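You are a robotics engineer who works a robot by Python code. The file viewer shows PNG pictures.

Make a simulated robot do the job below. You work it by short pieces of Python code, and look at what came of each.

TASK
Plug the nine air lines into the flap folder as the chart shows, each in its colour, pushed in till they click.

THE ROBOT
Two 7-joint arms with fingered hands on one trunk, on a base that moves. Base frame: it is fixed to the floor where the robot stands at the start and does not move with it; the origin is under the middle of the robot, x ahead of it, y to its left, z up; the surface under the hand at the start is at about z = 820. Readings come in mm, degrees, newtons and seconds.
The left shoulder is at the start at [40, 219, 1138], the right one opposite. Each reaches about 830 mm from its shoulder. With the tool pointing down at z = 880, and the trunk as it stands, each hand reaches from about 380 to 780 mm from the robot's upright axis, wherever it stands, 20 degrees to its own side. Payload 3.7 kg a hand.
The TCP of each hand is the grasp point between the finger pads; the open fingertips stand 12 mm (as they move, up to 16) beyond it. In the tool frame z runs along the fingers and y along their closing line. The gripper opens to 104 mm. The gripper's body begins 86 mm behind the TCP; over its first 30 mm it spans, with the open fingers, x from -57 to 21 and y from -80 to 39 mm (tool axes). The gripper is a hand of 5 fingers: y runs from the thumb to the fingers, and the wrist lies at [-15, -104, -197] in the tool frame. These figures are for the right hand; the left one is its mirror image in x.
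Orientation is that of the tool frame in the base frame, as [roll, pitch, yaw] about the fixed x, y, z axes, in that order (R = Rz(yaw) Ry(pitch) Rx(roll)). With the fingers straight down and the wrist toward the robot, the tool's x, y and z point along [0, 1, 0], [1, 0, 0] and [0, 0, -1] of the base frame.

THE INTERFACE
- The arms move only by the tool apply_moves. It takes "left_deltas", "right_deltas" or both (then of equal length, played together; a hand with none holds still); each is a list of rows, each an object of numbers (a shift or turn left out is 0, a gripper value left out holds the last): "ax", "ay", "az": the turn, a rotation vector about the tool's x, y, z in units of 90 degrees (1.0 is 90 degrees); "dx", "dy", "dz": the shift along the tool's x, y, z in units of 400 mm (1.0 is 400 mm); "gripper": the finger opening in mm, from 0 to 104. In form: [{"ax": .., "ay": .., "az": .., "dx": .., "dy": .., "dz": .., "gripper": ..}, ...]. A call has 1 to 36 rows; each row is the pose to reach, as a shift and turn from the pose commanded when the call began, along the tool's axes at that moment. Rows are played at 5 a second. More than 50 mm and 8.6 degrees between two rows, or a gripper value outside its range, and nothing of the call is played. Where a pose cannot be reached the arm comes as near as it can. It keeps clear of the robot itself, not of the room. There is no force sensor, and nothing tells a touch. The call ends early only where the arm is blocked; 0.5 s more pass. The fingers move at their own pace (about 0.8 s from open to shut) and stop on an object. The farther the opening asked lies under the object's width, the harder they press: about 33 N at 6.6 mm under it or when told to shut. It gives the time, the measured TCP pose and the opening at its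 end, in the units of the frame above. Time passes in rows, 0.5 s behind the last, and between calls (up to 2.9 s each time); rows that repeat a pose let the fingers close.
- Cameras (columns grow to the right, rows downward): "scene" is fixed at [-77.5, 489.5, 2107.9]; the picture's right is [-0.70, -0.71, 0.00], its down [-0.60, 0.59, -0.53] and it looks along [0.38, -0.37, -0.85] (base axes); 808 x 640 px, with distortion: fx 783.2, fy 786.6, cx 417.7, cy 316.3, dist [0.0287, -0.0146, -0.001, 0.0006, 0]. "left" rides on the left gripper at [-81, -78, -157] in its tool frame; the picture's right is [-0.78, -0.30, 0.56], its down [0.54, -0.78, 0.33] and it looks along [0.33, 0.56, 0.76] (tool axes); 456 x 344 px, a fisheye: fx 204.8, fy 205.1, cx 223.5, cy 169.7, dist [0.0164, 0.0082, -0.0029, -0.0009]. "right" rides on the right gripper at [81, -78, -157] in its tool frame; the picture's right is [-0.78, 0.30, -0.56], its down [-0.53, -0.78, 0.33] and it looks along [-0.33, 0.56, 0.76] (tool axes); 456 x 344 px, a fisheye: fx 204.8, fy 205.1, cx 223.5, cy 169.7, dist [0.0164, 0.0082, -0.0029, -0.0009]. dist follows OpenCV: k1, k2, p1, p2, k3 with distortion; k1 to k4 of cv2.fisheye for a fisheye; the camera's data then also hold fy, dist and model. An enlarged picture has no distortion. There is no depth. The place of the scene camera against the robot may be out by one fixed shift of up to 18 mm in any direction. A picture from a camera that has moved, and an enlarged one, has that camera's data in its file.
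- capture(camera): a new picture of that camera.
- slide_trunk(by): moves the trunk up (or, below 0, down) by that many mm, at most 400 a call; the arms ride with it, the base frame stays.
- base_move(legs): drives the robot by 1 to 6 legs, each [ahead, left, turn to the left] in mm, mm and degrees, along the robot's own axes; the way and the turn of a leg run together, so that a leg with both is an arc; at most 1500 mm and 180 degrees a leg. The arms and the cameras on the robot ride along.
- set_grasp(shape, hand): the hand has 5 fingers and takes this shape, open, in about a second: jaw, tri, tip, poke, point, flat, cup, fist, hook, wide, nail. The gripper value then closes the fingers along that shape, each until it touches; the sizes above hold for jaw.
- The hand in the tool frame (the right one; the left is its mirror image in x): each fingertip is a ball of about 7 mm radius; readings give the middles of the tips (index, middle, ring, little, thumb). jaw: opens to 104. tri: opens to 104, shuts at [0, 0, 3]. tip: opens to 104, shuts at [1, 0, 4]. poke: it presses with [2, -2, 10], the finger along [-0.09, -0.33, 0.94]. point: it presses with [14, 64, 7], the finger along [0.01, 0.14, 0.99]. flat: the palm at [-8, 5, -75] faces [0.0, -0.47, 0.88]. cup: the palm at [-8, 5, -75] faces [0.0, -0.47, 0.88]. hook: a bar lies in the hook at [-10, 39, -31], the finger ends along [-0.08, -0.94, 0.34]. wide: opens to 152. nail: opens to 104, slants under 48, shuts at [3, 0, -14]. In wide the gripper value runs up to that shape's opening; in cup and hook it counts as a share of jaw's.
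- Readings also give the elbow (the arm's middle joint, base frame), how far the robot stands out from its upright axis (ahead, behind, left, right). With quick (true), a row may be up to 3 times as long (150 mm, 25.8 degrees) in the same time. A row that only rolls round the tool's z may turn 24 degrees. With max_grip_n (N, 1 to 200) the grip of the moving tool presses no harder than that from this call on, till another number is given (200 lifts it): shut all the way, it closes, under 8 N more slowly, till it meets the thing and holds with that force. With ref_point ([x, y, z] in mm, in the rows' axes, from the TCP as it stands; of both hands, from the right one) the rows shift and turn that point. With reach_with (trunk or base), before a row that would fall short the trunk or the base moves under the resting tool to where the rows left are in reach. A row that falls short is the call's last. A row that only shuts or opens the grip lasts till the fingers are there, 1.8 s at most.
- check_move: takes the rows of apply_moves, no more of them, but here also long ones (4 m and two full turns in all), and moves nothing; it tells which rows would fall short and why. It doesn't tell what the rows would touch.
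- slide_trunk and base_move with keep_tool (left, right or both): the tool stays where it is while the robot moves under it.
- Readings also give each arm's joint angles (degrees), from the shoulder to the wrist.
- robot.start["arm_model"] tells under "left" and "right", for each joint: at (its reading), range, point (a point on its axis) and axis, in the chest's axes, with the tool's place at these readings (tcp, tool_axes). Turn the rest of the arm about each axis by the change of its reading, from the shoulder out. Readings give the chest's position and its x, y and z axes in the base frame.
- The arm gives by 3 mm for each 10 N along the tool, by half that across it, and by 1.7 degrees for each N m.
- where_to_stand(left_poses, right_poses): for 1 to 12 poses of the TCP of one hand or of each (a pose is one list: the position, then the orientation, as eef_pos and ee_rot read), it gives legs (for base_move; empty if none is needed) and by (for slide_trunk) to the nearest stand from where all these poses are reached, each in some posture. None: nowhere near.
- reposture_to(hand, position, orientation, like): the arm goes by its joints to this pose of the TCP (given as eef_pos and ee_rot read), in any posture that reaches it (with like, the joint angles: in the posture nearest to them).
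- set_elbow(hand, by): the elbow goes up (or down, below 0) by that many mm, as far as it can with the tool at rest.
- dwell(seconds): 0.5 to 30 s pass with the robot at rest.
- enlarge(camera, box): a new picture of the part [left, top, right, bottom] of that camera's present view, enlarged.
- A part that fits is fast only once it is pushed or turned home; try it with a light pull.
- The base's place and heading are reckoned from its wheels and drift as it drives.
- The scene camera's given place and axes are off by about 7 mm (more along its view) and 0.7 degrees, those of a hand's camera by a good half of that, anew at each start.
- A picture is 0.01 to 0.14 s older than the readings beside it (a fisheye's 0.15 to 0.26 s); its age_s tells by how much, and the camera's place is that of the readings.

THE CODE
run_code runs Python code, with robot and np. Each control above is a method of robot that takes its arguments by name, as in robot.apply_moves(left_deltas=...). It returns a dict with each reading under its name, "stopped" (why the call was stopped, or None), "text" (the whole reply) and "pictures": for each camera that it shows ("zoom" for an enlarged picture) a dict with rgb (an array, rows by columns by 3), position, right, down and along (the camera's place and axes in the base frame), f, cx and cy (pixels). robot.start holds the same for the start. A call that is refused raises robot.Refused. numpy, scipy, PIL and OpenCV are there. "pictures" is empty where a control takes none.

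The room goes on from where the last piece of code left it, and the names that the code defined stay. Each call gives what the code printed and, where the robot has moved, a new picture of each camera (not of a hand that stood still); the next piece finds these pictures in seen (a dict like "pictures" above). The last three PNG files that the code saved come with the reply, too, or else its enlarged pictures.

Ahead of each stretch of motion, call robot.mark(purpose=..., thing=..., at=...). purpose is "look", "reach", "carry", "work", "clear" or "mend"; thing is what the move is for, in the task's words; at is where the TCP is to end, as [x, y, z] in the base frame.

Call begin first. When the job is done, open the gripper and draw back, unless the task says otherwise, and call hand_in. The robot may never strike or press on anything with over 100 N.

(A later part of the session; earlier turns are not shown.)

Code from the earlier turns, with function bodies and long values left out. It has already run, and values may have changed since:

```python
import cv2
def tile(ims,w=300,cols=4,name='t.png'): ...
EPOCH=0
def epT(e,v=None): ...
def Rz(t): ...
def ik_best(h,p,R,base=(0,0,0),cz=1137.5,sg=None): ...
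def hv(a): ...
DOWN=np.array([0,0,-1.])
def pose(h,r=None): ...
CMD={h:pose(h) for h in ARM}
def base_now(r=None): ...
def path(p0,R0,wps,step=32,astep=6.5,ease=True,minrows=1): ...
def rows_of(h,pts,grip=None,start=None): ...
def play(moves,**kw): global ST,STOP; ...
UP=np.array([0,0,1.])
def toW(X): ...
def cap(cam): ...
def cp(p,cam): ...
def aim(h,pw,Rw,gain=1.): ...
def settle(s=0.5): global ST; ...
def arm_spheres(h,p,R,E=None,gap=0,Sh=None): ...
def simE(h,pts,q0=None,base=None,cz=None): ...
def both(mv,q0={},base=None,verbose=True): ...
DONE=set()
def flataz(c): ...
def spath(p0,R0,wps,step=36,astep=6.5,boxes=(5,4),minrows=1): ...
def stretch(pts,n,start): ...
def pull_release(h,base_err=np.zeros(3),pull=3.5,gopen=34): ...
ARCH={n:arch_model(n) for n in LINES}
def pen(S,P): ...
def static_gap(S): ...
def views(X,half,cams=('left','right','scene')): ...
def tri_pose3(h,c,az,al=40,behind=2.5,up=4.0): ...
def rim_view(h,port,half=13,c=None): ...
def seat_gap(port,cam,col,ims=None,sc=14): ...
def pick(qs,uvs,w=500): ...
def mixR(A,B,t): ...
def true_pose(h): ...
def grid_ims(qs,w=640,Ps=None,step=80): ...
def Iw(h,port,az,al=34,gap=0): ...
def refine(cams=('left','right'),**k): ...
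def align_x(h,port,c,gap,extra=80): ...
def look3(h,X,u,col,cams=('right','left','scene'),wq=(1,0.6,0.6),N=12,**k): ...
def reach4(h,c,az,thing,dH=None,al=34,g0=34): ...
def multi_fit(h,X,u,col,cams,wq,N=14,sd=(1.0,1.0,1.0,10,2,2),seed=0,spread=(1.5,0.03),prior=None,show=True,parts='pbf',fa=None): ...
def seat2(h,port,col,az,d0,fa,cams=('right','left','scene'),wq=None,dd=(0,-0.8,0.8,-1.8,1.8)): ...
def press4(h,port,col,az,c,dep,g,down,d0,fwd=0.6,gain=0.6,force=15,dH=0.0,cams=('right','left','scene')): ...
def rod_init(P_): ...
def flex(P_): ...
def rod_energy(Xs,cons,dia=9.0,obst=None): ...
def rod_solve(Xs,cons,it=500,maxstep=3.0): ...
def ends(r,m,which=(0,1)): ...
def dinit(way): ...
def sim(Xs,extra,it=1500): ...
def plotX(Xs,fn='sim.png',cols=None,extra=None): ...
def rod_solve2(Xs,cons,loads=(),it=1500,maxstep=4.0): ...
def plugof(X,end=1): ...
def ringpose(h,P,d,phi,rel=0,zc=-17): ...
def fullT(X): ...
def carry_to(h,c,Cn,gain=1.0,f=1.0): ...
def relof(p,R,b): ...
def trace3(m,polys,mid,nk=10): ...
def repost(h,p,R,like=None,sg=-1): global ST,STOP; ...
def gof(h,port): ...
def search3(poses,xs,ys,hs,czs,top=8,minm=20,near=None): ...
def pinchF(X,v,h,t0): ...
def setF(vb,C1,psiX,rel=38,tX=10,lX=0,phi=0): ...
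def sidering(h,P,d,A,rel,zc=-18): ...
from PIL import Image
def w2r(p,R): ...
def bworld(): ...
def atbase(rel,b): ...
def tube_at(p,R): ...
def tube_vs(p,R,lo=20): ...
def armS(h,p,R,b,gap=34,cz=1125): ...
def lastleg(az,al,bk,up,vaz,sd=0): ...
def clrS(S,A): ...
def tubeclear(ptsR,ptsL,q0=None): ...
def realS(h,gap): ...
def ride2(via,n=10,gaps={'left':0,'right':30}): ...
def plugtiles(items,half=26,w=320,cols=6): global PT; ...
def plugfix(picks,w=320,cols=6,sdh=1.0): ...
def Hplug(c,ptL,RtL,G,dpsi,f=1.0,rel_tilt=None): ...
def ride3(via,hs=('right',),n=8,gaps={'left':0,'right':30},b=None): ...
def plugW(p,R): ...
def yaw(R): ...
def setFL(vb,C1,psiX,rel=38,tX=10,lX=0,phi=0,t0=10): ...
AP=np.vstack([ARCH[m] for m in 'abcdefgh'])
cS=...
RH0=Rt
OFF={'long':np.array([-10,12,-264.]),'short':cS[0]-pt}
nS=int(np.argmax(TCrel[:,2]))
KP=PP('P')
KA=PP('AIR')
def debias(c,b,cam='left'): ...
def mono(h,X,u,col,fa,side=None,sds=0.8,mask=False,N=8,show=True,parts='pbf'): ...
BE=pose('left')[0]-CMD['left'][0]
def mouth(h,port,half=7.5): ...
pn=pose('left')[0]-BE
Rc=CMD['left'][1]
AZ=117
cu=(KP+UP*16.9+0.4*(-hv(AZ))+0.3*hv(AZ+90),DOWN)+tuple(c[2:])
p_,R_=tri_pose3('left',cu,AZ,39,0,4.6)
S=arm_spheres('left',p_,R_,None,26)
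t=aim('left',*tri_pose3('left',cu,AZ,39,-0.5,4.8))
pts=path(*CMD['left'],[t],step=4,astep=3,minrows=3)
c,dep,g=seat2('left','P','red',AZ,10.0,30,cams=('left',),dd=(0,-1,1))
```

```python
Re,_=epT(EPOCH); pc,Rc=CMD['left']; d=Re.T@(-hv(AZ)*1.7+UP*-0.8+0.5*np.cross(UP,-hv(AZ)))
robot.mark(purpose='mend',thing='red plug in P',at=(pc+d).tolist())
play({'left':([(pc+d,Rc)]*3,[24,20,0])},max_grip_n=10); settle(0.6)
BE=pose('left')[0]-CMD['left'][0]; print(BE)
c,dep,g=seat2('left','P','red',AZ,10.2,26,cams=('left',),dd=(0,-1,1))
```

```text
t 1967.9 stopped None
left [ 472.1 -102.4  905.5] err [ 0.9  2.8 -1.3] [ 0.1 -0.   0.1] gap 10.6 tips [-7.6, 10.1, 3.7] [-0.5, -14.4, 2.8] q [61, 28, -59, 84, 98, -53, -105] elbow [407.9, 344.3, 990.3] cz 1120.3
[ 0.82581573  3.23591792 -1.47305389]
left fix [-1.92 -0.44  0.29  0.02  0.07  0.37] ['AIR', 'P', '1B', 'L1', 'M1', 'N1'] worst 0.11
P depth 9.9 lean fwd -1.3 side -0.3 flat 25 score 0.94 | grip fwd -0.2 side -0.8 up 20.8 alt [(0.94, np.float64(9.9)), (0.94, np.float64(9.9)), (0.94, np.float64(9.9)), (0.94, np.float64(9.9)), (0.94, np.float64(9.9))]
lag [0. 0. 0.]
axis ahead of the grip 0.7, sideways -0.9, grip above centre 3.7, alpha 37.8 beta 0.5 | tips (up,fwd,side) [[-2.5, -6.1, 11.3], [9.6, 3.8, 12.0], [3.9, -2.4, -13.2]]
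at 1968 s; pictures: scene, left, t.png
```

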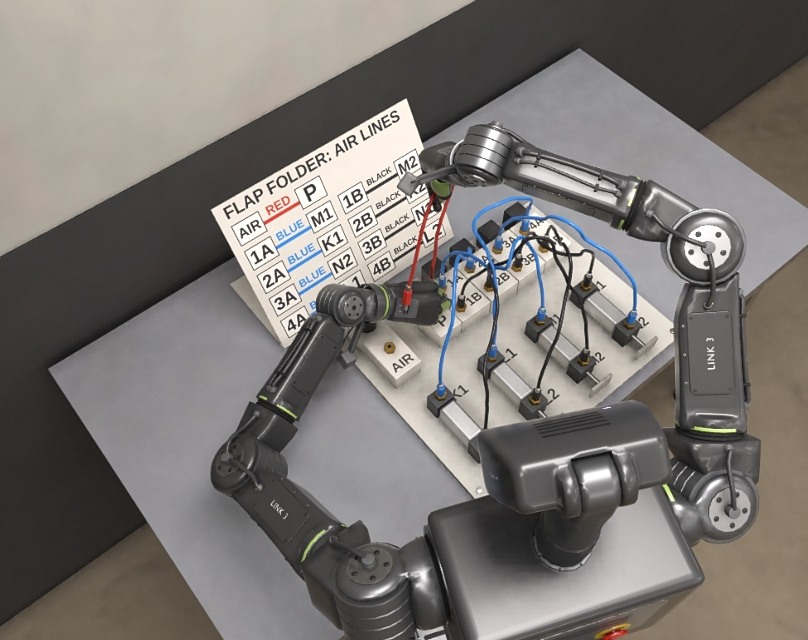

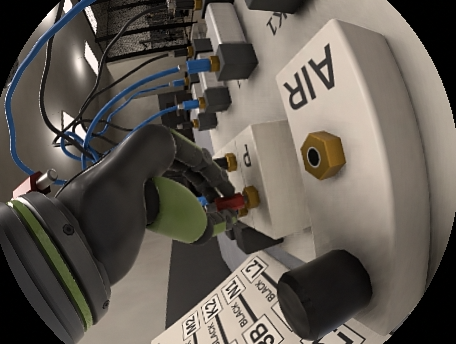

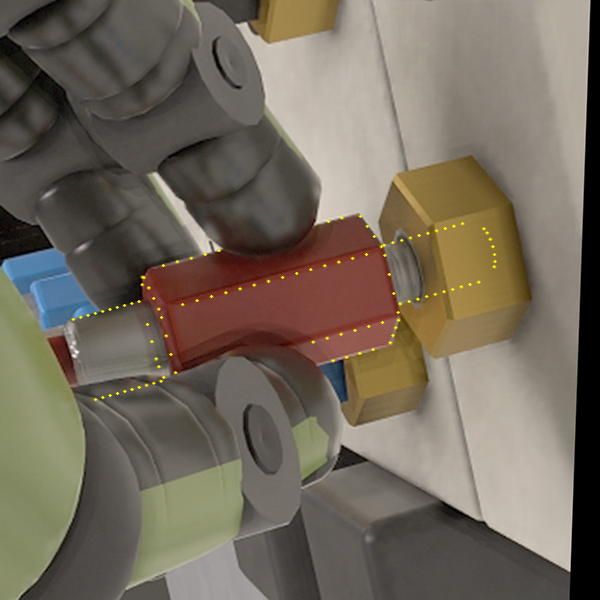

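```python
BE=np.array([0.4,1.8,-0.5])
c,dep,g=press4('left','P','red',AZ,c,dep,g,down=10,d0=13,fwd=1.6,gain=0.5,force=22,dH=3,cams=('left',))
```

```text
nudge [-0.2  0.2  0. ] down 10
t 1970.0 stopped None
left [ 469.5 -103.1  904.3] err [-2.2  3.3  7.5] [-0.4 -0.1  0.3] gap 7.0 tips [-7.6, 7.3, 3.3] [1.8, -13.1, 3.0] q [61, 28, -59, 84, 98, -52, -106] elbow [407.6, 347.9, 986.3] cz 1120.3
right [ 467.6 -119.3 1151.2] err [-2.3 -0.1 -1.2] [-0.2 -0.1  0. ] gap 0.0 tips [3.2, -9.5, -1.0] [-5.8, 7.4, -2.7] q [131, 13, -112, 72, 103, -67, 49] elbow [92.4, -191.4, 1317.5] cz 1120.3
left fix [-2.18 -0.04  1.07 -0.13  0.02  0.46] ['AIR', 'P', '1B', 'L1', 'M1', 'N1'] worst 0.13
P depth 10.9 lean fwd -5.4 side 3.4 flat 16 score 1.09 | grip fwd -0.2 side -2.3 up 18.9 alt [(1.06, np.float64(10.4)), (1.06, np.float64(10.3)), (1.06, np.float64(10.3)), (1.06, np.float64(10.3)), (1.06, np.float64(10.4))]
lag [-1.7  1.7  7. ]
axis ahead of the grip 2.6, sideways -0.7, grip above centre 2.7, alpha 33.4 beta -3.6 | tips (up,fwd,side) [[-2.1, -8.0, 9.1], [14.0, 3.2, 8.9], [4.7, -3.1, -11.4]]
at 1971 s; pictures: scene, right, left, t.png
```

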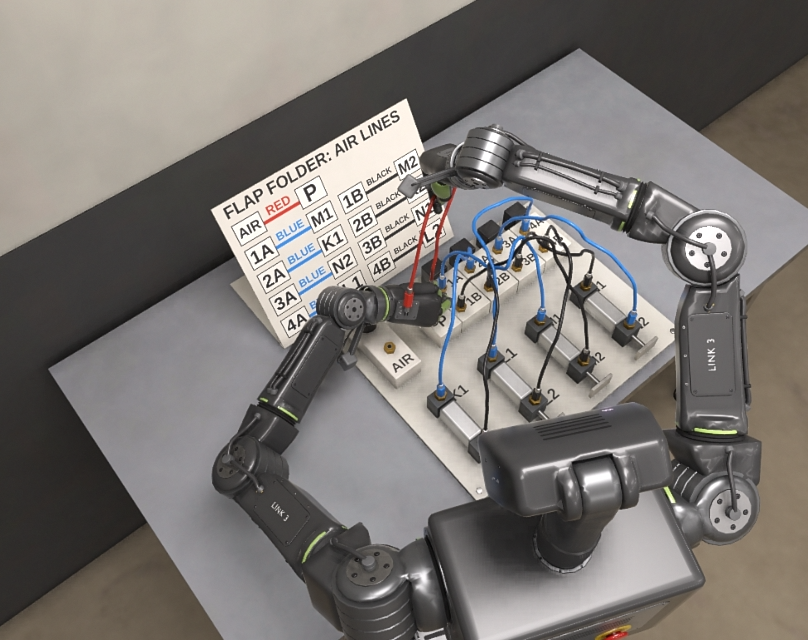

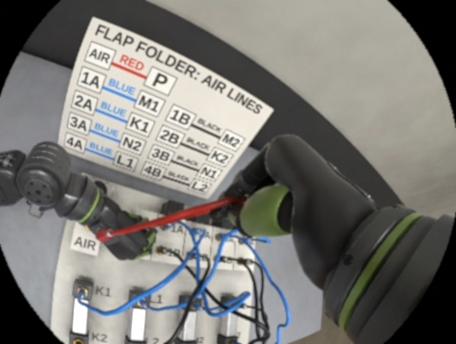

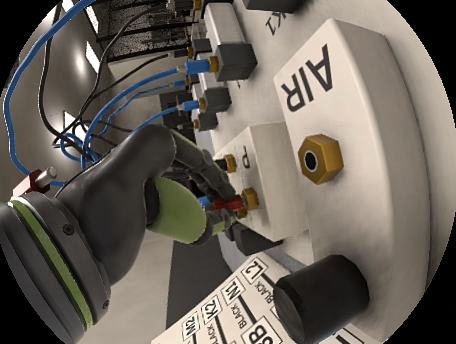

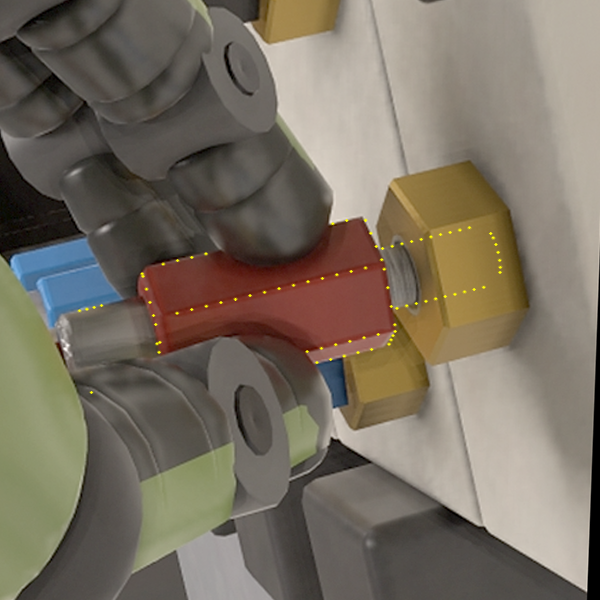

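```python
u=np.array([0.035,0.0,-1]); u/=np.linalg.norm(u); c2=(KP+UP*16.5,u)+tuple(c[2:])
c,dep,g=press4('left','P','red',AZ,c2,10.5,g,down=5.5,d0=14.0,fwd=1.6,gain=0.8,force=23,dH=2,cams=('left',))
```

```text
nudge [0.7 0.  0. ] down 5.5
t 1972.3 stopped None
left [ 471.4 -104.   901.6] err [-1.7  3.9 10.3] [-0.3 -0.   0.2] gap 6.9 tips [-8.8, 8.2, 2.5] [0.6, -13.3, 2.1] q [60, 27, -59, 83, 98, -52, -107] elbow [408.4, 343.5, 987.9] cz 1119.0
right [ 468.8 -117.1 1151.5] err [-1.1  2.1  1.1] [-0.3 -0.1  0. ] gap 0.0 tips [3.2, -10.3, -1.8] [-5.8, 6.8, -2.4] q [130, 13, -112, 72, 103, -67, 49] elbow [90.4, -189.8, 1318.3] cz 1119.0
left fix [-1.32 -2.4   0.07 -0.12  0.02  0.33] ['P', 'M2', 'N1'] worst 0.11
P depth 15.9 lean fwd -5.4 side 0.8 flat 6 score 0.98 | grip fwd -0.4 side -0.4 up 15.3 alt [(0.98, np.float64(15.0)), (0.98, np.float64(15.0)), (0.98, np.float64(15.0)), (0.98, np.float64(15.0)), (0.98, np.float64(15.0))]
lag [-2.2  2.2 10.8]
axis ahead of the grip 2.1, sideways 0.8, grip above centre 4.1, alpha 33.5 beta -1.0 | tips (up,fwd,side) [[-2.5, -8.7, 7.9], [9.2, -0.1, 7.9], [5.2, -3.8, -13.8]]
at 1973 s; pictures: scene, t.png
```

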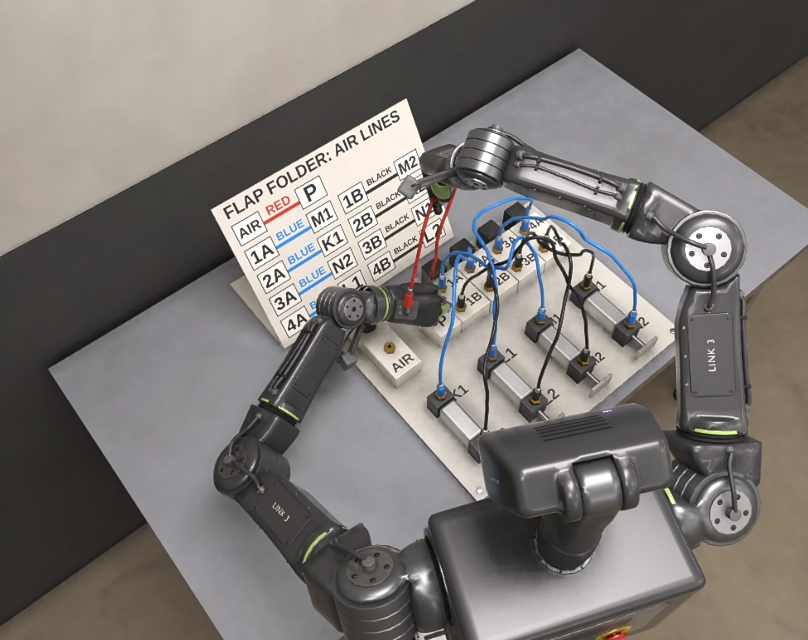

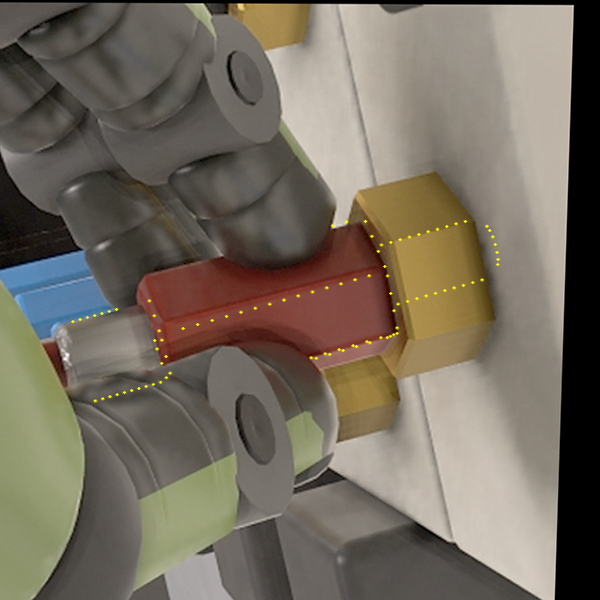

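```python
pn=pose('left')[0]-BE-np.array([-1.5,1.8,0])*0.3
pull_release('left',BE,pull=4.5); settle(0.6); refine(('left',))
ims=[]; seat_gap('P','left','red',ims); seat_gap('1B','left','black',ims); seat_gap('L1','left','blue',ims); seat_gap('M1','left','blue',ims); tile(ims,400,4,'s.png')
```

```text
t 1975.6 stopped None
left [ 470.5 -104.2  904.1] err [-0.4  1.5  0. ] [-0.2 -0.   0.1] gap 33.3 tips [-8.9, 24.3, 3.8] [0.5, -25.7, 2.5] q [61, 28, -58, 84, 98, -53, -106] elbow [407.5, 345.0, 988.9] cz 1120.8
left fix [-1.14 -0.12 -0.14 -0.05 -0.01  0.29] ['AIR', 'P', '1B', 'L1', 'M1', 'N1'] worst 0.16
P left gap -1.86 edge 7.3
1B left gap 1.43 edge 3.8
L1 left gap 7.83 edge 10.6
M1 left gap -3.06 edge 6.9
at 1977 s; pictures: scene, left, s.png
```

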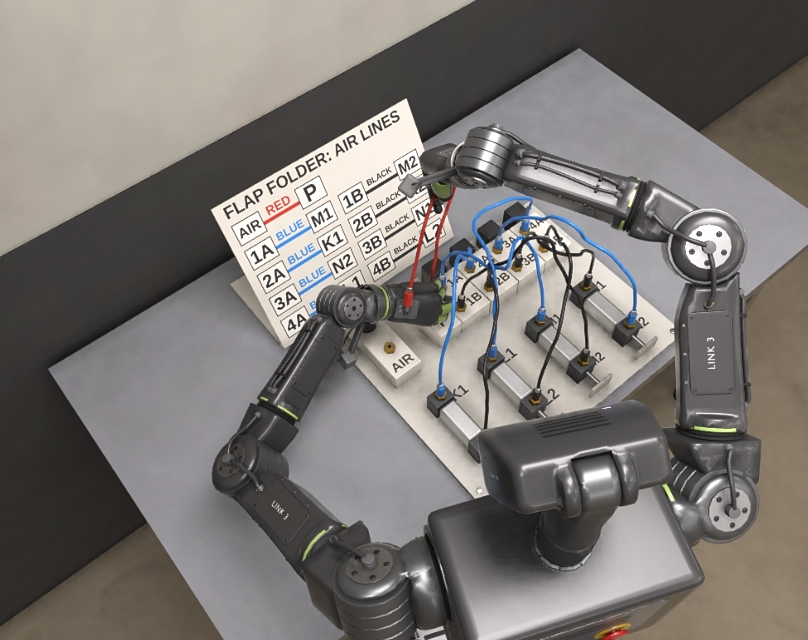

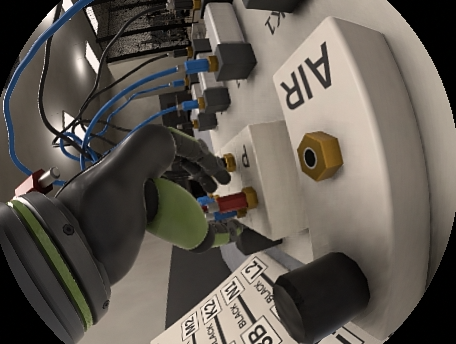

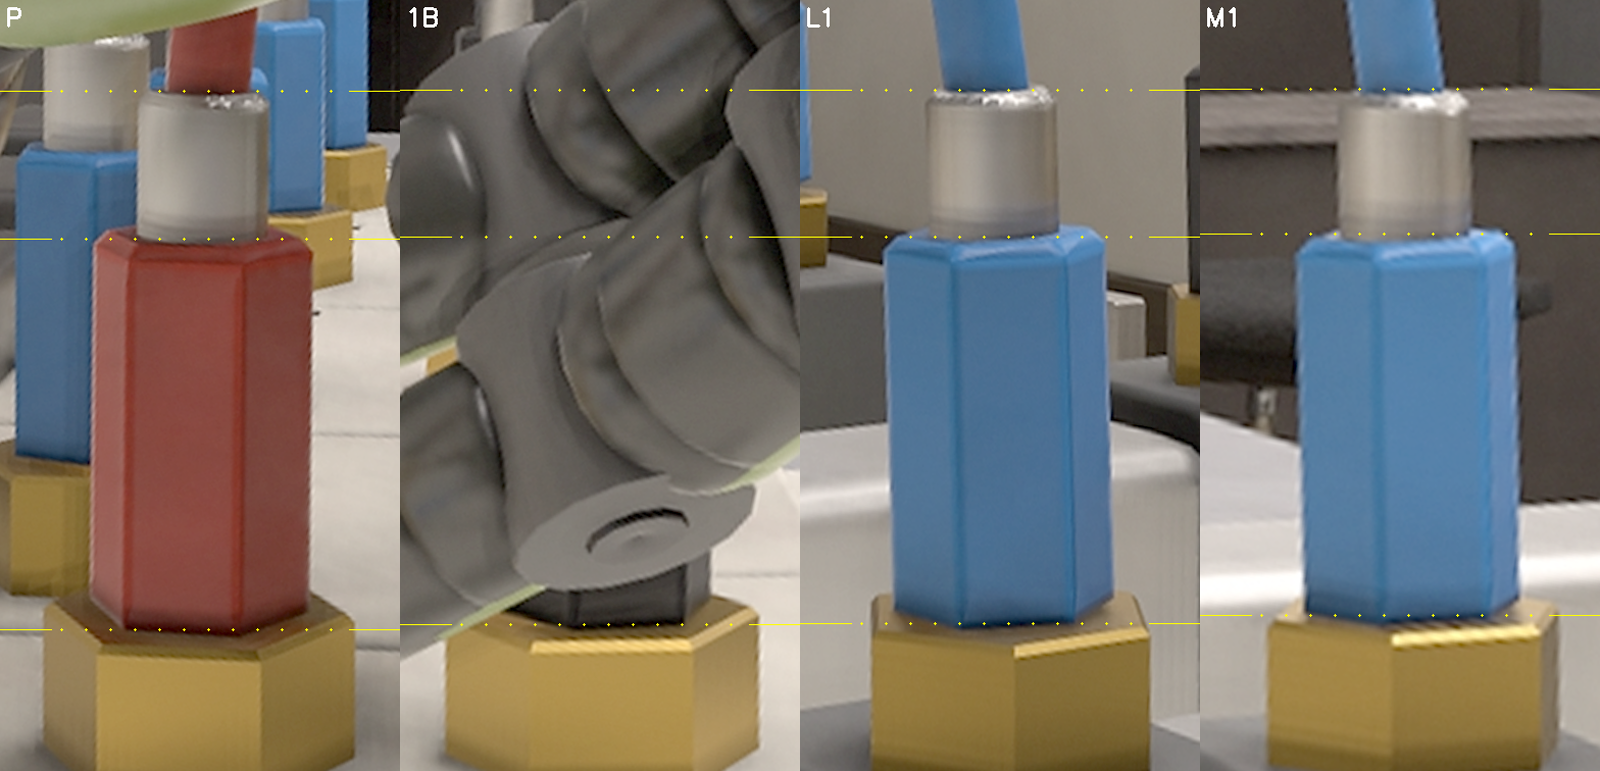

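```python
DONE.add('P'); ARCH['i']=np.array([[0,0,0.]]); refine(('right','scene'))
ptR,RtR=true_pose('right'); Q_=RtR@RH0.T; Xs=ptR+Q_@OFF['short']
cS2=multi_fit('right',Xs,Q_@cS[1],'red',('right','scene'),[1,0.8],N=12,spread=(4,0.08)); print(ptR,cS2[0],cS2[1],flataz(cS2))
qS=cp(cap('scene'),'scene')
def vis(S,o,X):
    d=X-o; L=np.linalg.norm(d); d/=L; t=np.clip((S[:,:3]-o)@d,0,L-8); return round((np.linalg.norm(S[:,:3]-(o+t[:,None]*d),axis=1)-S[:,3]).min())
for az in (50,60,70,80,90,100,120,140,160):
    _,p_,R_=Iw('left','AIR',az,al=37,gap=3); m,Q,E=ik_best('left',*w2r(p_,R_),*base_now(),sg=-1); S=arm_spheres('left',p_,R_,toW(E),12)
    _,p2,R2=Iw('left','AIR',az,al=37,gap=-14); S2=arm_spheres('left',p2,R2,None,30)
    print(az,round(m),'static',round(static_gap(S2)),'arch',round(-pen(S2,AP).max()),'scene sees',[vis(S,qS['position'],KA+UP*z) for z in (3,15,30,50)])
```

```text
right fix [-1.48  0.04 -0.72  0.02  0.02  0.36] ['3A', '4B', '4A'] worst 0.11
1.051 [ 443.4    1.3 1026.6] [-0.167  0.345 -0.924] 35
1.051 [ 443.4    1.3 1026.6] [-0.167  0.345 -0.923] 35
1.05 [ 443.4    1.4 1026.6] [-0.167  0.345 -0.923] 35
1.048 [ 443.3    1.4 1026.6] [-0.165  0.342 -0.925] 39
[ 474.60894222  -96.03092036 1151.24888521] [ 443.37974123    1.34076588 1026.55926873] [-0.16712306  0.34523133 -0.92351784] 35.2399290192253
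50 -1 static 6 arch 103 scene sees [-3, -5, 2, 12]
60 5 static 7 arch 97 scene sees [-3, -5, 2, 7]
70 15 static 11 arch 89 scene sees [-3, -3, 1, 1]
80 25 static 16 arch 81 scene sees [-3, -5, -5, -4]
90 35 static 21 arch 74 scene sees [-4, -7, -6, -7]
100 40 static 26 arch 63 scene sees [-2, -1, -2, -3]
120 37 static 31 arch 47 scene sees [-4, -5, -7, -6]
140 25 static 38 arch 41 scene sees [-14, -20, -21, -11]
160 18 static 45 arch 31 scene sees [-12, -8, -3, -5]
at 1977 s; pictures: t.png
```

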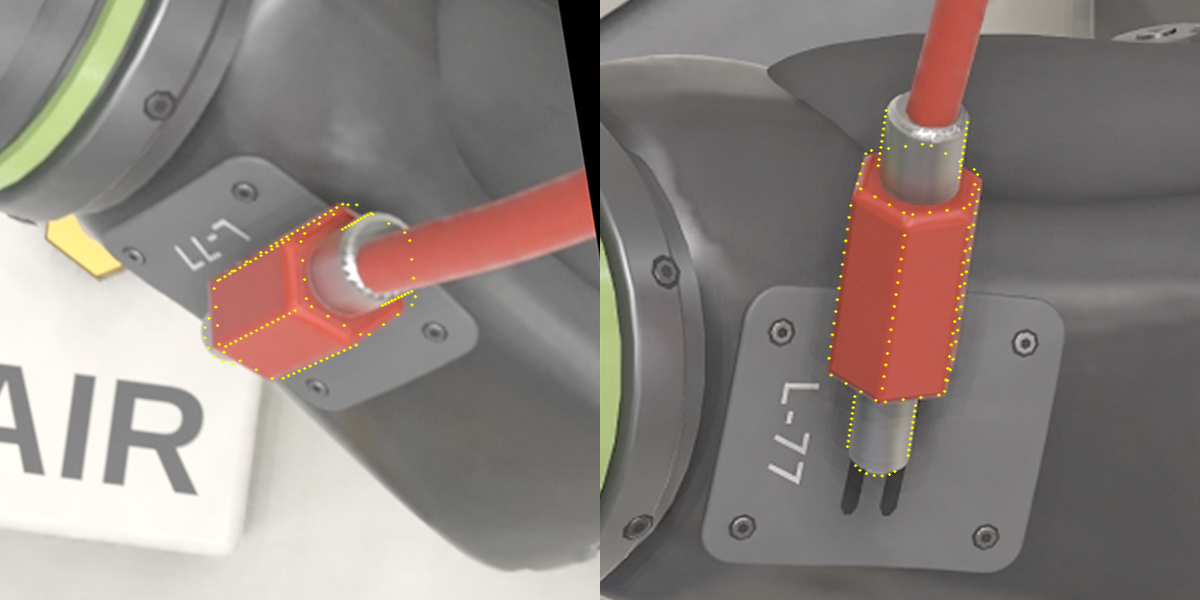

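```python
PORT='AIR'; AZ=112; AL=37
ptL,RtL=true_pose('left')
_,p_,RL=Iw('left','AIR',AZ,al=AL,gap=25); pLw=p_+52*hv(AZ)+12*UP
WL=[(ptL+25*hv(112)+6*UP,RtL),(ptL+95*hv(104)+22*UP,mixR(RtL,RL,0.6)),(pLw,RL)]
ptsLW=spath(ptL,RtL,WL,step=20,astep=4,boxes=(4,3))
pA,RA_=Hplug(cS2,ptR,RtR,KA+UP*56,-13,0.95); print(pA.round(),RA_[:,2].round(2))
pUp=ptR+np.array([0,0,30.]); a=spath(ptR,RtR,[(pUp,RtR)],step=12,boxes=(2,2))
nw=len(ptsLW)-2
b=spath(pUp,RtR,[(0.5*(pUp+pA)+np.array([6,-4,6]),mixR(RtR,RA_,0.55)),(pA,RA_)],step=13,astep=3,boxes=(4,4))
ptsRW=a+[a[-1]]*(nw-len(a))+b; ptsLW=[ptsLW[0]]*1+ptsLW
ihS2=(RtR.T@(cS2[0]-ptR),RtR.T@cS2[1]); SH2=np.array([ihS2[0]+ihS2[1]*k for k in (-60,-40,-20,0,14,27)])
o=[]
for i,(p,R) in enumerate(ptsRW):
    pl,Rl=ptsLW[min(i,len(ptsLW)-1)]; S=arm_spheres('left',pl,Rl,None,33); T=p+SH2@R.T
    o.append((round(-pen(S,T).max()),round(static_gap(S)),round(-pen(S,np.array([KA,KP+UP*20,KP+UP*40])).max()),round(-pen(S,AP).max()),round(-pen(arm_spheres('right',p,R,None,0),AP).max())))
print(o)
ptsL=[aim('left',*w) for w in ptsLW]; ptsR=[aim('right',*w) for w in ptsRW]; both({'left':ptsL,'right':ptsR})
O=simE('right',ptsR); Re,t_=epT(EPOCH); print([round(-pen(arm_spheres('right',toW(p),Re@R,toW(o_[1]),0)[22:],AP).max()) for (p,R),o_ in zip(ptsR,O)])
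```

```text
[ 459.  -18. 1093.] [ 0.08 -0.36 -0.93]
[(8, 45, 12, 24, 64), (12, 45, 12, 24, 70), (13, 44, 13, 28, 78), (12, 44, 18, 36, 85), (10, 44, 28, 48, 87), (2, 43, 42, 51, 87), (6, 42, 41, 46, 87), (19, 42, 35, 39, 87), (25, 43, 34, 35, 87), (33, 49, 41, 38, 87), (45, 58, 53, 47, 87), (57, 67, 65, 56, 87), (65, 73, 73, 61, 86), (69, 77, 77, 64, 85), (70, 78, 79, 65, 81), (71, 78, 79, 65, 76), (73, 78, 79, 65, 69), (68, 78, 79, 65, 61), (63, 78, 79, 65, 53), (60, 78, 79, 65, 46), (57, 78, 79, 65, 39), (55, 78, 79, 65, 35), (54, 78, 79, 65, 32), (52, 78, 79, 65, 32), (50, 78, 79, 65, 34), (49, 78, 79, 65, 35), (49, 78, 79, 65, 35), (48, 78, 79, 65, 35)]
left 15 rows; min margin 27 end 34 jump 3 q [51, 56, -47, 110, 113, -58, -111] elbow [ 387.  502. 1012.]
right 28 rows; min margin 20 end 20 jump 5 q [133, -3, -116, 87, 82, -79, 87] elbow [ 128. -107. 1331.]
  arms gap 95 at row 27 spheres [17, 6] end 95
[150, 157, 165, 172, 174, 174, 174, 174, 174, 174, 174, 174, 174, 172, 169, 163, 155, 147, 137, 127, 116, 105, 95, 87, 81, 78, 77, 76]
at 1977 s; pictures: none, as the robot has not moved
```

```python
pUp=ptR+np.array([0,0,38.]); a=spath(ptR,RtR,[(pUp,RtR)],step=12,boxes=(2,2))
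b=spath(pUp,RtR,[(0.5*(pUp+pA)+np.array([6,-4,6]),mixR(RtR,RA_,0.55)),(pA,RA_)],step=13,astep=3,boxes=(4,4))
ptsRW=a+[a[-1]]*(nw-2-len(a))+b; ptsR=[aim('right',*w) for w in ptsRW]
print([round(-pen(arm_spheres('left',*ptsLW[min(i,len(ptsLW)-1)],None,33),p+SH2@R.T).max()) for i,(p,R) in enumerate(ptsRW)])
robot.mark(purpose='carry',thing='red plug for AIR',at=ptsR[-1][0].tolist())
play({'left':(ptsL,34),'right':(ptsR,0)},max_grip_n=200); settle(1.5); refine(('left','right','scene'))
ptR,RtR=true_pose('right'); Xg=ptR+RtR@ihS2[0]; print(Xg)
QS=views(Xg,55); Image.fromarray(grid_ims(QS)).save('t.png')
```

```text
[8, 12, 12, 12, 15, 10, 13, 23, 32, 38, 48, 58, 65, 69, 71, 73, 67, 63, 58, 56, 54, 53, 51, 50, 49, 49, 48]
t 1983.2 stopped None
left [442.   61.  951.7] err [ 1.6  2.2 -1.2] [ 0.3 -0.   0.3] gap 33.3 tips [-8.9, 24.3, 3.8] [0.5, -25.7, 2.5] q [51, 56, -47, 110, 114, -58, -111] elbow [383.1, 503.5, 1016.0] cz 1121.8
right [ 457.5  -39.5 1090.7] err [ 1.6  1.9 -1.6] [-0.   0.1  0.1] gap 0.0 tips [4.9, -11.9, -4.0] [-5.7, 8.9, -4.2] q [130, -2, -112, 87, 78, -82, 86] elbow [133.1, -119.5, 1319.2] cz 1121.8
left fix [-2.    0.76 -0.31  0.09  0.01  0.41] ['AIR', 'K1', 'P', 'L1', '1B'] worst 0.14
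right fix [-2.8  -0.09  0.85  0.05  0.12  0.36] ['AIR', 'K1', 'P', 'L1', '1B', '2A', 'M1'] worst 0.11
scene no ports; last fix kept
[461.76834523  32.82557563 940.07423951]
at 1985 s; pictures: scene, right, left, t.png
```

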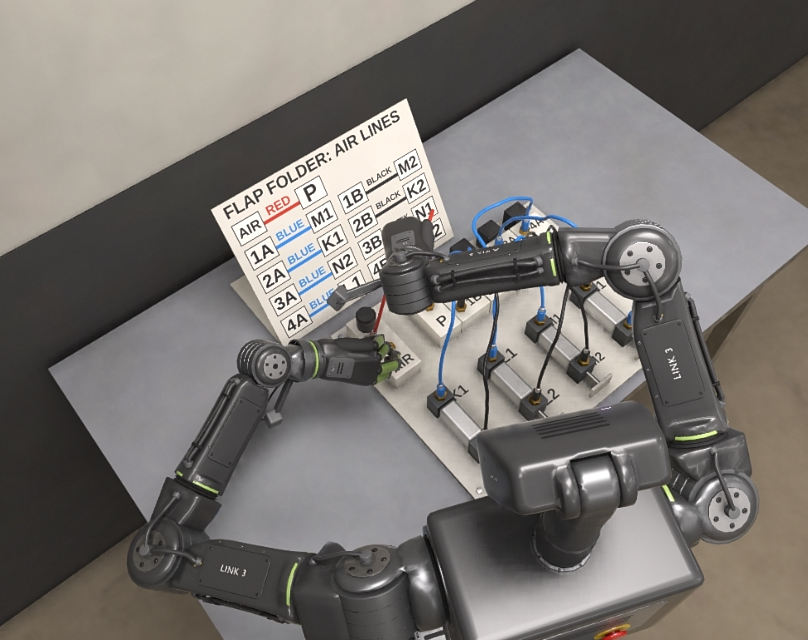

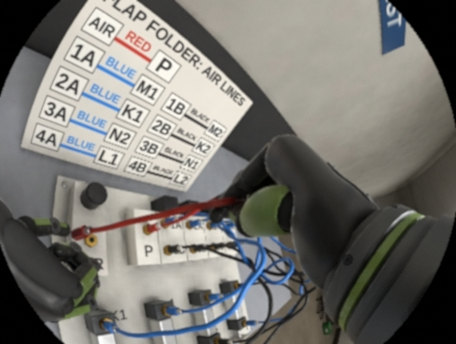

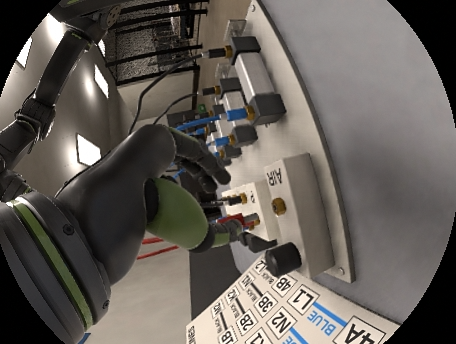

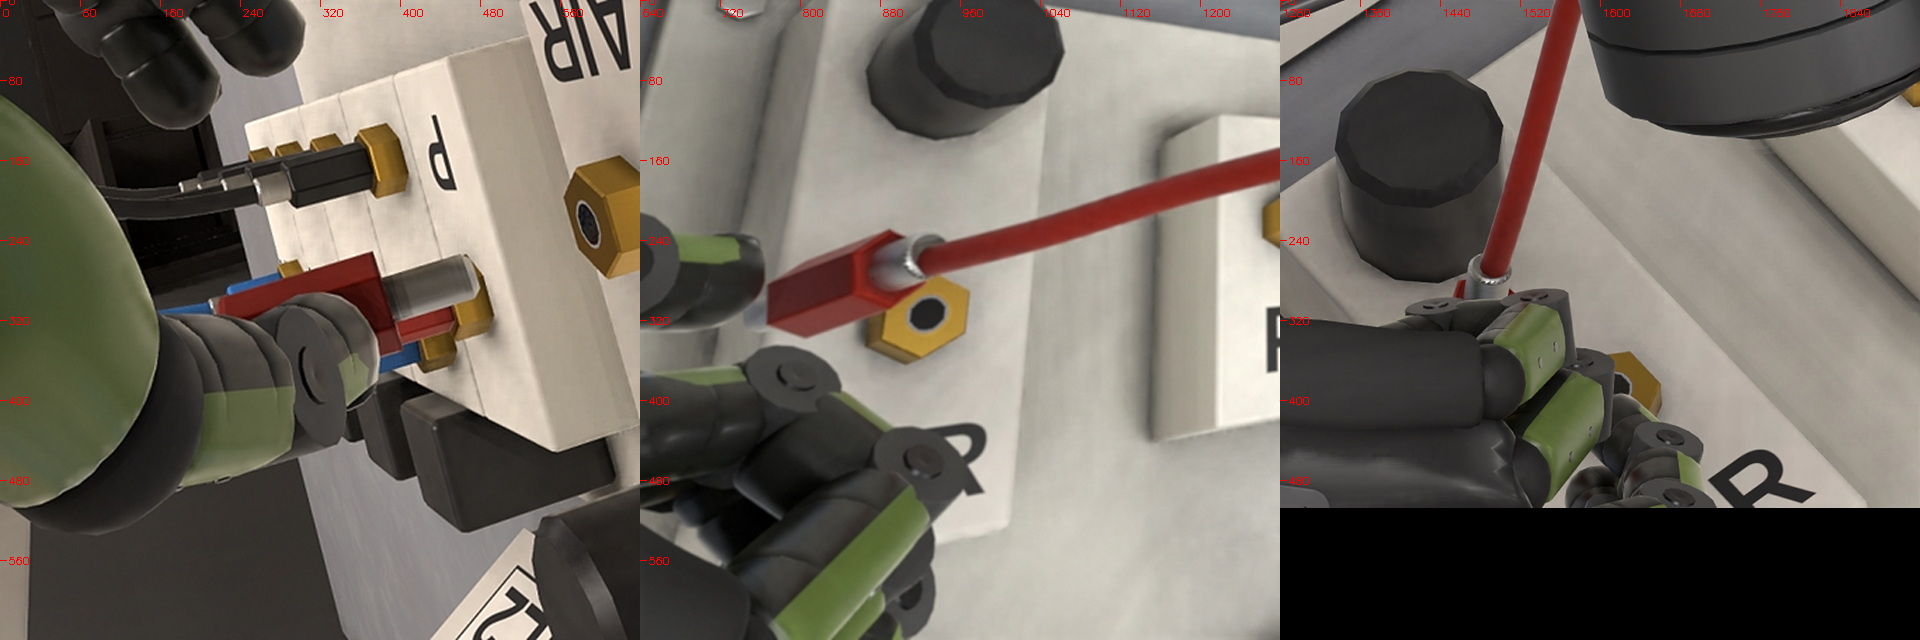

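```python
X0=pick(QS,[(305,310),(843,283),None],w=640)
c=look3('left',X0,np.array([0,0.25,-0.97]),'red',cams=('left','right'),wq=(0.8,1),N=14,spread=(1.5,0.08)); print(c[0],c[1],flataz(c),true_pose('right')[0],true_pose('left')[0])
```

```text
picked [462.4  69.8 949.3] [0.9 0.9]
left fix [-2.17  0.65 -0.35  0.08  0.02  0.44] ['AIR', 'K1', 'P', 'L1', '1B', 'M1'] worst 0.18
right fix [-2.96 -0.17  1.05  0.07  0.11  0.37] ['AIR', 'K1', 'P', 'L1', '1B', '2B', '2A'] worst 0.17
0.988 [463.2  68.7 948.8] [-0.011  0.192 -0.981] 34
0.987 [463.2  68.7 948.8] [-0.011  0.192 -0.981] 33
0.963 [463.3  68.5 948.6] [-0.019  0.215 -0.976] 32
0.963 [463.3  68.5 948.6] [-0.019  0.215 -0.976] 32
axis ahead of the grip 18.7, sideways -14.8, grip above centre -0.1, alpha 26.9 beta -3.6 | tips (up,fwd,side) [[-6.7, -23.3, 39.9], [8.5, -16.1, 38.8], [-0.9, -20.2, -10.6]]
AIR tip: forward -38.41 sideways 16.03 height 38.22 | lean forward -10.5 sideways 3.5
[463.20323235  68.66031753 948.82352168] [-0.01139799  0.19226615 -0.98127662] 33.69379682493701 [ 459.00627736  -18.48188463 1093.0855748 ] [440.79183961  83.4031189  953.39752242]
at 1985 s; pictures: t.png
```

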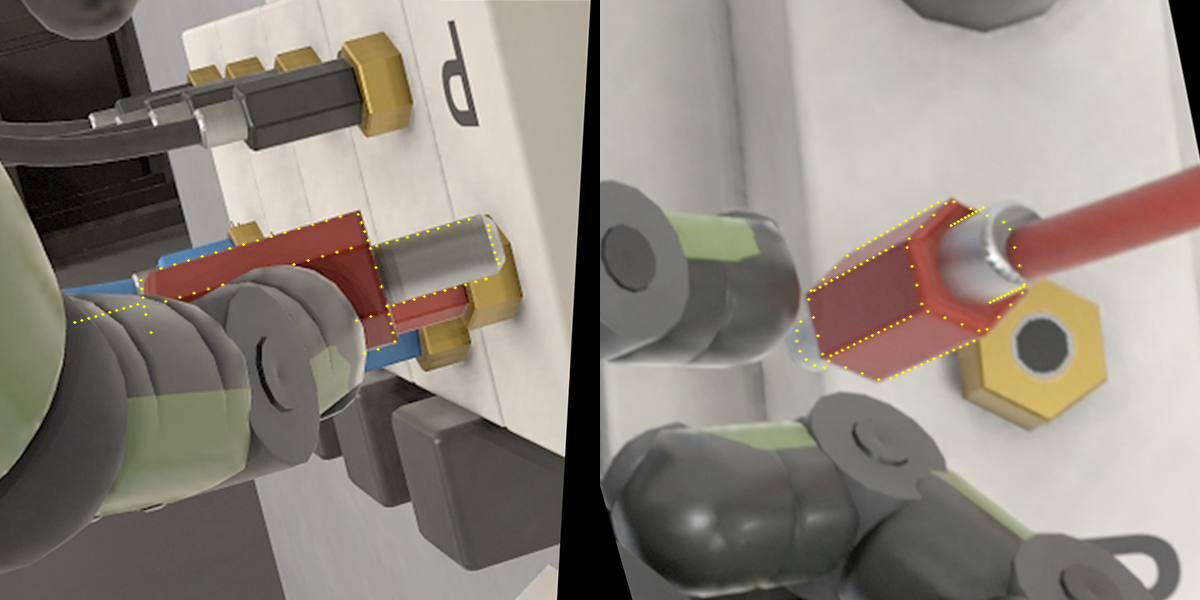

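```python
AZ=119
ptR,RtR=true_pose('right'); G=KA+UP*50
pA,RA_=Hplug(c,ptR,RtR,G,-4,0.95); tR=aim('right',pA,RA_); cn=(G,DOWN)
pw_,Rw_=tri_pose3('left',cn,AZ,AL,0.0,3.9); tL=aim('left',pw_+36*hv(AZ)+8*UP,Rw_)
ptsR=spath(*CMD['right'],[tR],step=7,astep=2,boxes=(4,4)); ptsL=[CMD['left']]*3+stretch(spath(*CMD['left'],[tL],step=9,astep=2.5,boxes=(3,3)),len(ptsR)-3,CMD['left'])
both({'left':ptsL,'right':ptsR}); print(pA.round(),round(-pen(arm_spheres('right',pA-UP*40,RA_,None,0),AP).max()))
r=robot.check_move(right_deltas=rows_of('right',ptsR+[(tR[0]-UP*45,tR[1])],[None]*(len(ptsR)+1))); print(r['text'][:120])
if 'every row' in r['text']:
    robot.mark(purpose='reach',thing='red plug for AIR',at=tL[0].tolist())
    play({'left':(ptsL,34),'right':(ptsR,None)}); settle(1.5); refine(('left','right','scene'))
    QS=views(G,45); Image.fromarray(grid_ims(QS)).save('t.png')
```

```text
left 12 rows; min margin 31 end 31 jump 2 q [50, 54, -47, 113, 104, -52, -101] elbow [ 386.  495. 1004.]
right 12 rows; min margin 18 end 18 jump 2 q [126, -5, -111, 87, 70, -94, 87] elbow [ 152. -105. 1304.]
  arms gap 53 at row 11 spheres [23, 25] end 53
[ 452.  -27. 1092.] 18
every row is in reach
right fingertips at the last pose, as now bent (base frame): [[443.0, -37.0, 1042.0], [440.0, -24.
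t 1987.8 stopped None
left [440.6  43.6 946.5] err [-1.7  1.5 -1.2] [-0.   0.1 -0.2] gap 33.3 tips [-8.9, 24.3, 3.8] [0.5, -25.7, 2.5] q [51, 55, -49, 113, 106, -51, -102] elbow [381.9, 496.1, 1011.3] cz 1121.6
right [ 447.5  -48.6 1090.2] err [-1.7  0.7 -0.9] [-0.2 -0.2  0.2] gap 0.0 tips [4.9, -11.9, -4.0] [-5.7, 8.9, -4.2] q [118, -3, -101, 87, 60, -103, 83] elbow [165.9, -129.5, 1268.1] cz 1121.6
left fix [-2.71  0.21 -0.26  0.08  0.05  0.41] ['AIR', 'K1', 'L1', '1B', 'M1'] worst 0.07
right fix [-2.29 -1.23  1.51  0.05  0.06  0.44] ['P', 'L1', '1B', '2B', 'M1', '3A', 'N1'] worst 0.12
scene no ports; last fix kept
at 1990 s; pictures: scene, right, left, t.png
```

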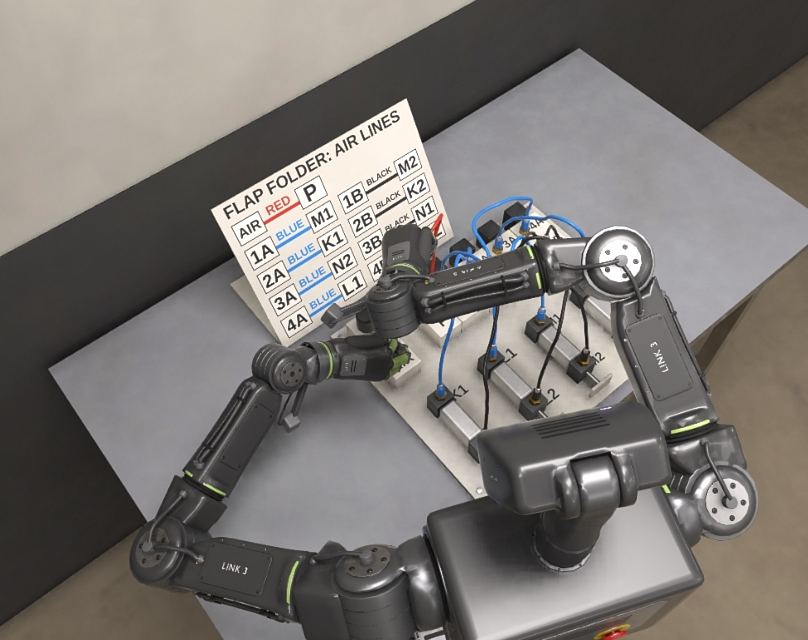

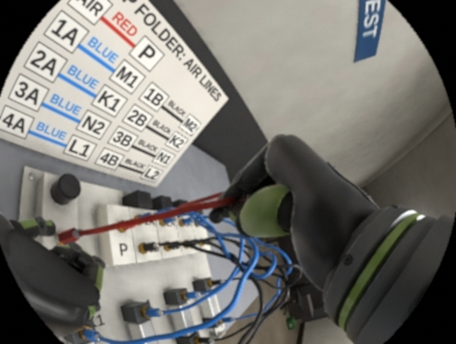

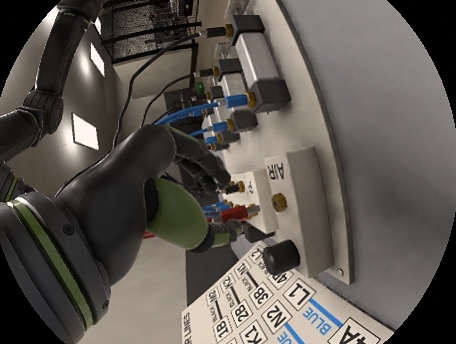

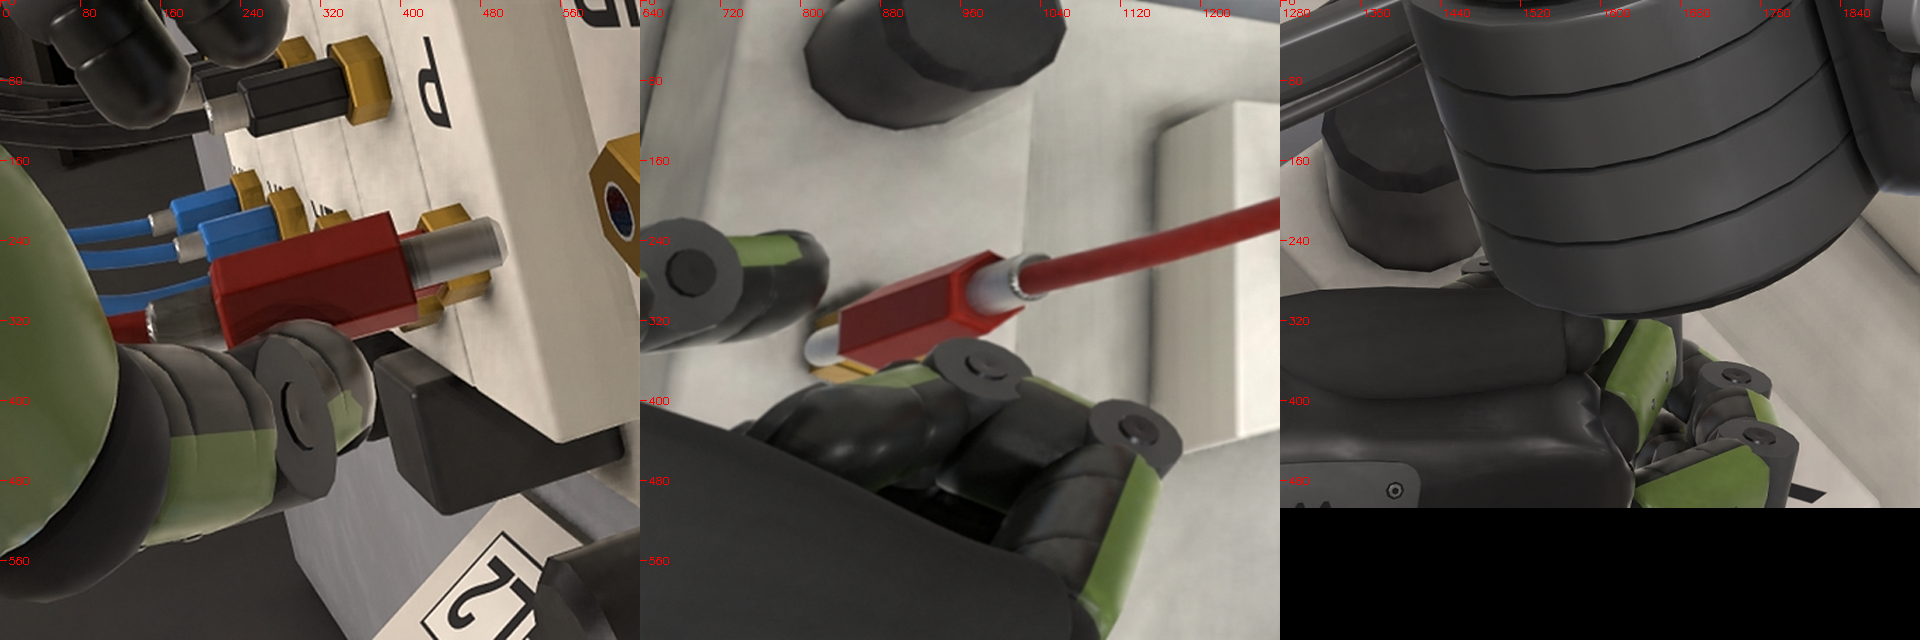

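```python
X0=pick(QS,[(315,285),(925,312),None],w=640)
c=look3('left',X0,np.array([0,0.08,-1.]),'red',cams=('left','right'),wq=(1,1),N=14,spread=(1.2,0.05),fa=30); print(c[0],c[1],flataz(c))
c2=multi_fit(None,c[0],c[1],'red',('left','right'),[1,1],N=6,spread=(0.8,0.02),fa=flataz(c),show=False)
ims=[cv2.resize(rim_view(cm,pt_,half=14),(450,450)) for cm,pt_ in (('left','AIR'),('right','AIR'),('right','P'))]; Image.fromarray(np.hstack(ims)).save('r.png')
```

```text
picked [458.2  51.  937.1] [0.3 0.3]
left fix [-2.77  0.26 -0.28  0.08  0.04  0.42] ['AIR', 'K1', 'L1', '1B', 'M1'] worst 0.09
right fix [-2.31 -1.6   1.31  0.07  0.07  0.46] ['P', 'L1', '1B', '2B', 'M1', 'M2', '3A'] worst 0.13
0.982 [458.8  49.6 937.6] [-0.013  0.183 -0.983] 28
0.982 [458.8  49.6 937.6] [-0.012  0.183 -0.983] 27
0.982 [458.8  49.6 937.6] [-0.012  0.183 -0.983] 28
0.98 [458.8  49.6 937.5] [-0.013  0.185 -0.983] 27
axis ahead of the grip 20.9, sideways -6.0, grip above centre 5.5, alpha 27.2 beta -4.5 | tips (up,fwd,side) [[-0.7, -25.5, 31.2], [14.4, -18.3, 29.9], [4.3, -22.4, -19.4]]
AIR tip: forward -21.46 sideways 7.33 height 26.94 | lean forward -9.5 sideways 4.4
[458.7668922   49.62274329 937.58932338] [-0.0125512   0.1826309  -0.98310143] 27.536675803595354
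0.942 [458.8  49.6 937.6] [-0.012  0.183 -0.983] 28
0.939 [458.8  49.6 937.5] [-0.013  0.185 -0.983] 28
0.938 [458.8  49.6 937.5] [-0.012  0.185 -0.983] 28
0.938 [458.8  49.6 937.5] [-0.013  0.185 -0.983] 28
at 1990 s; pictures: t.png, r.png
```

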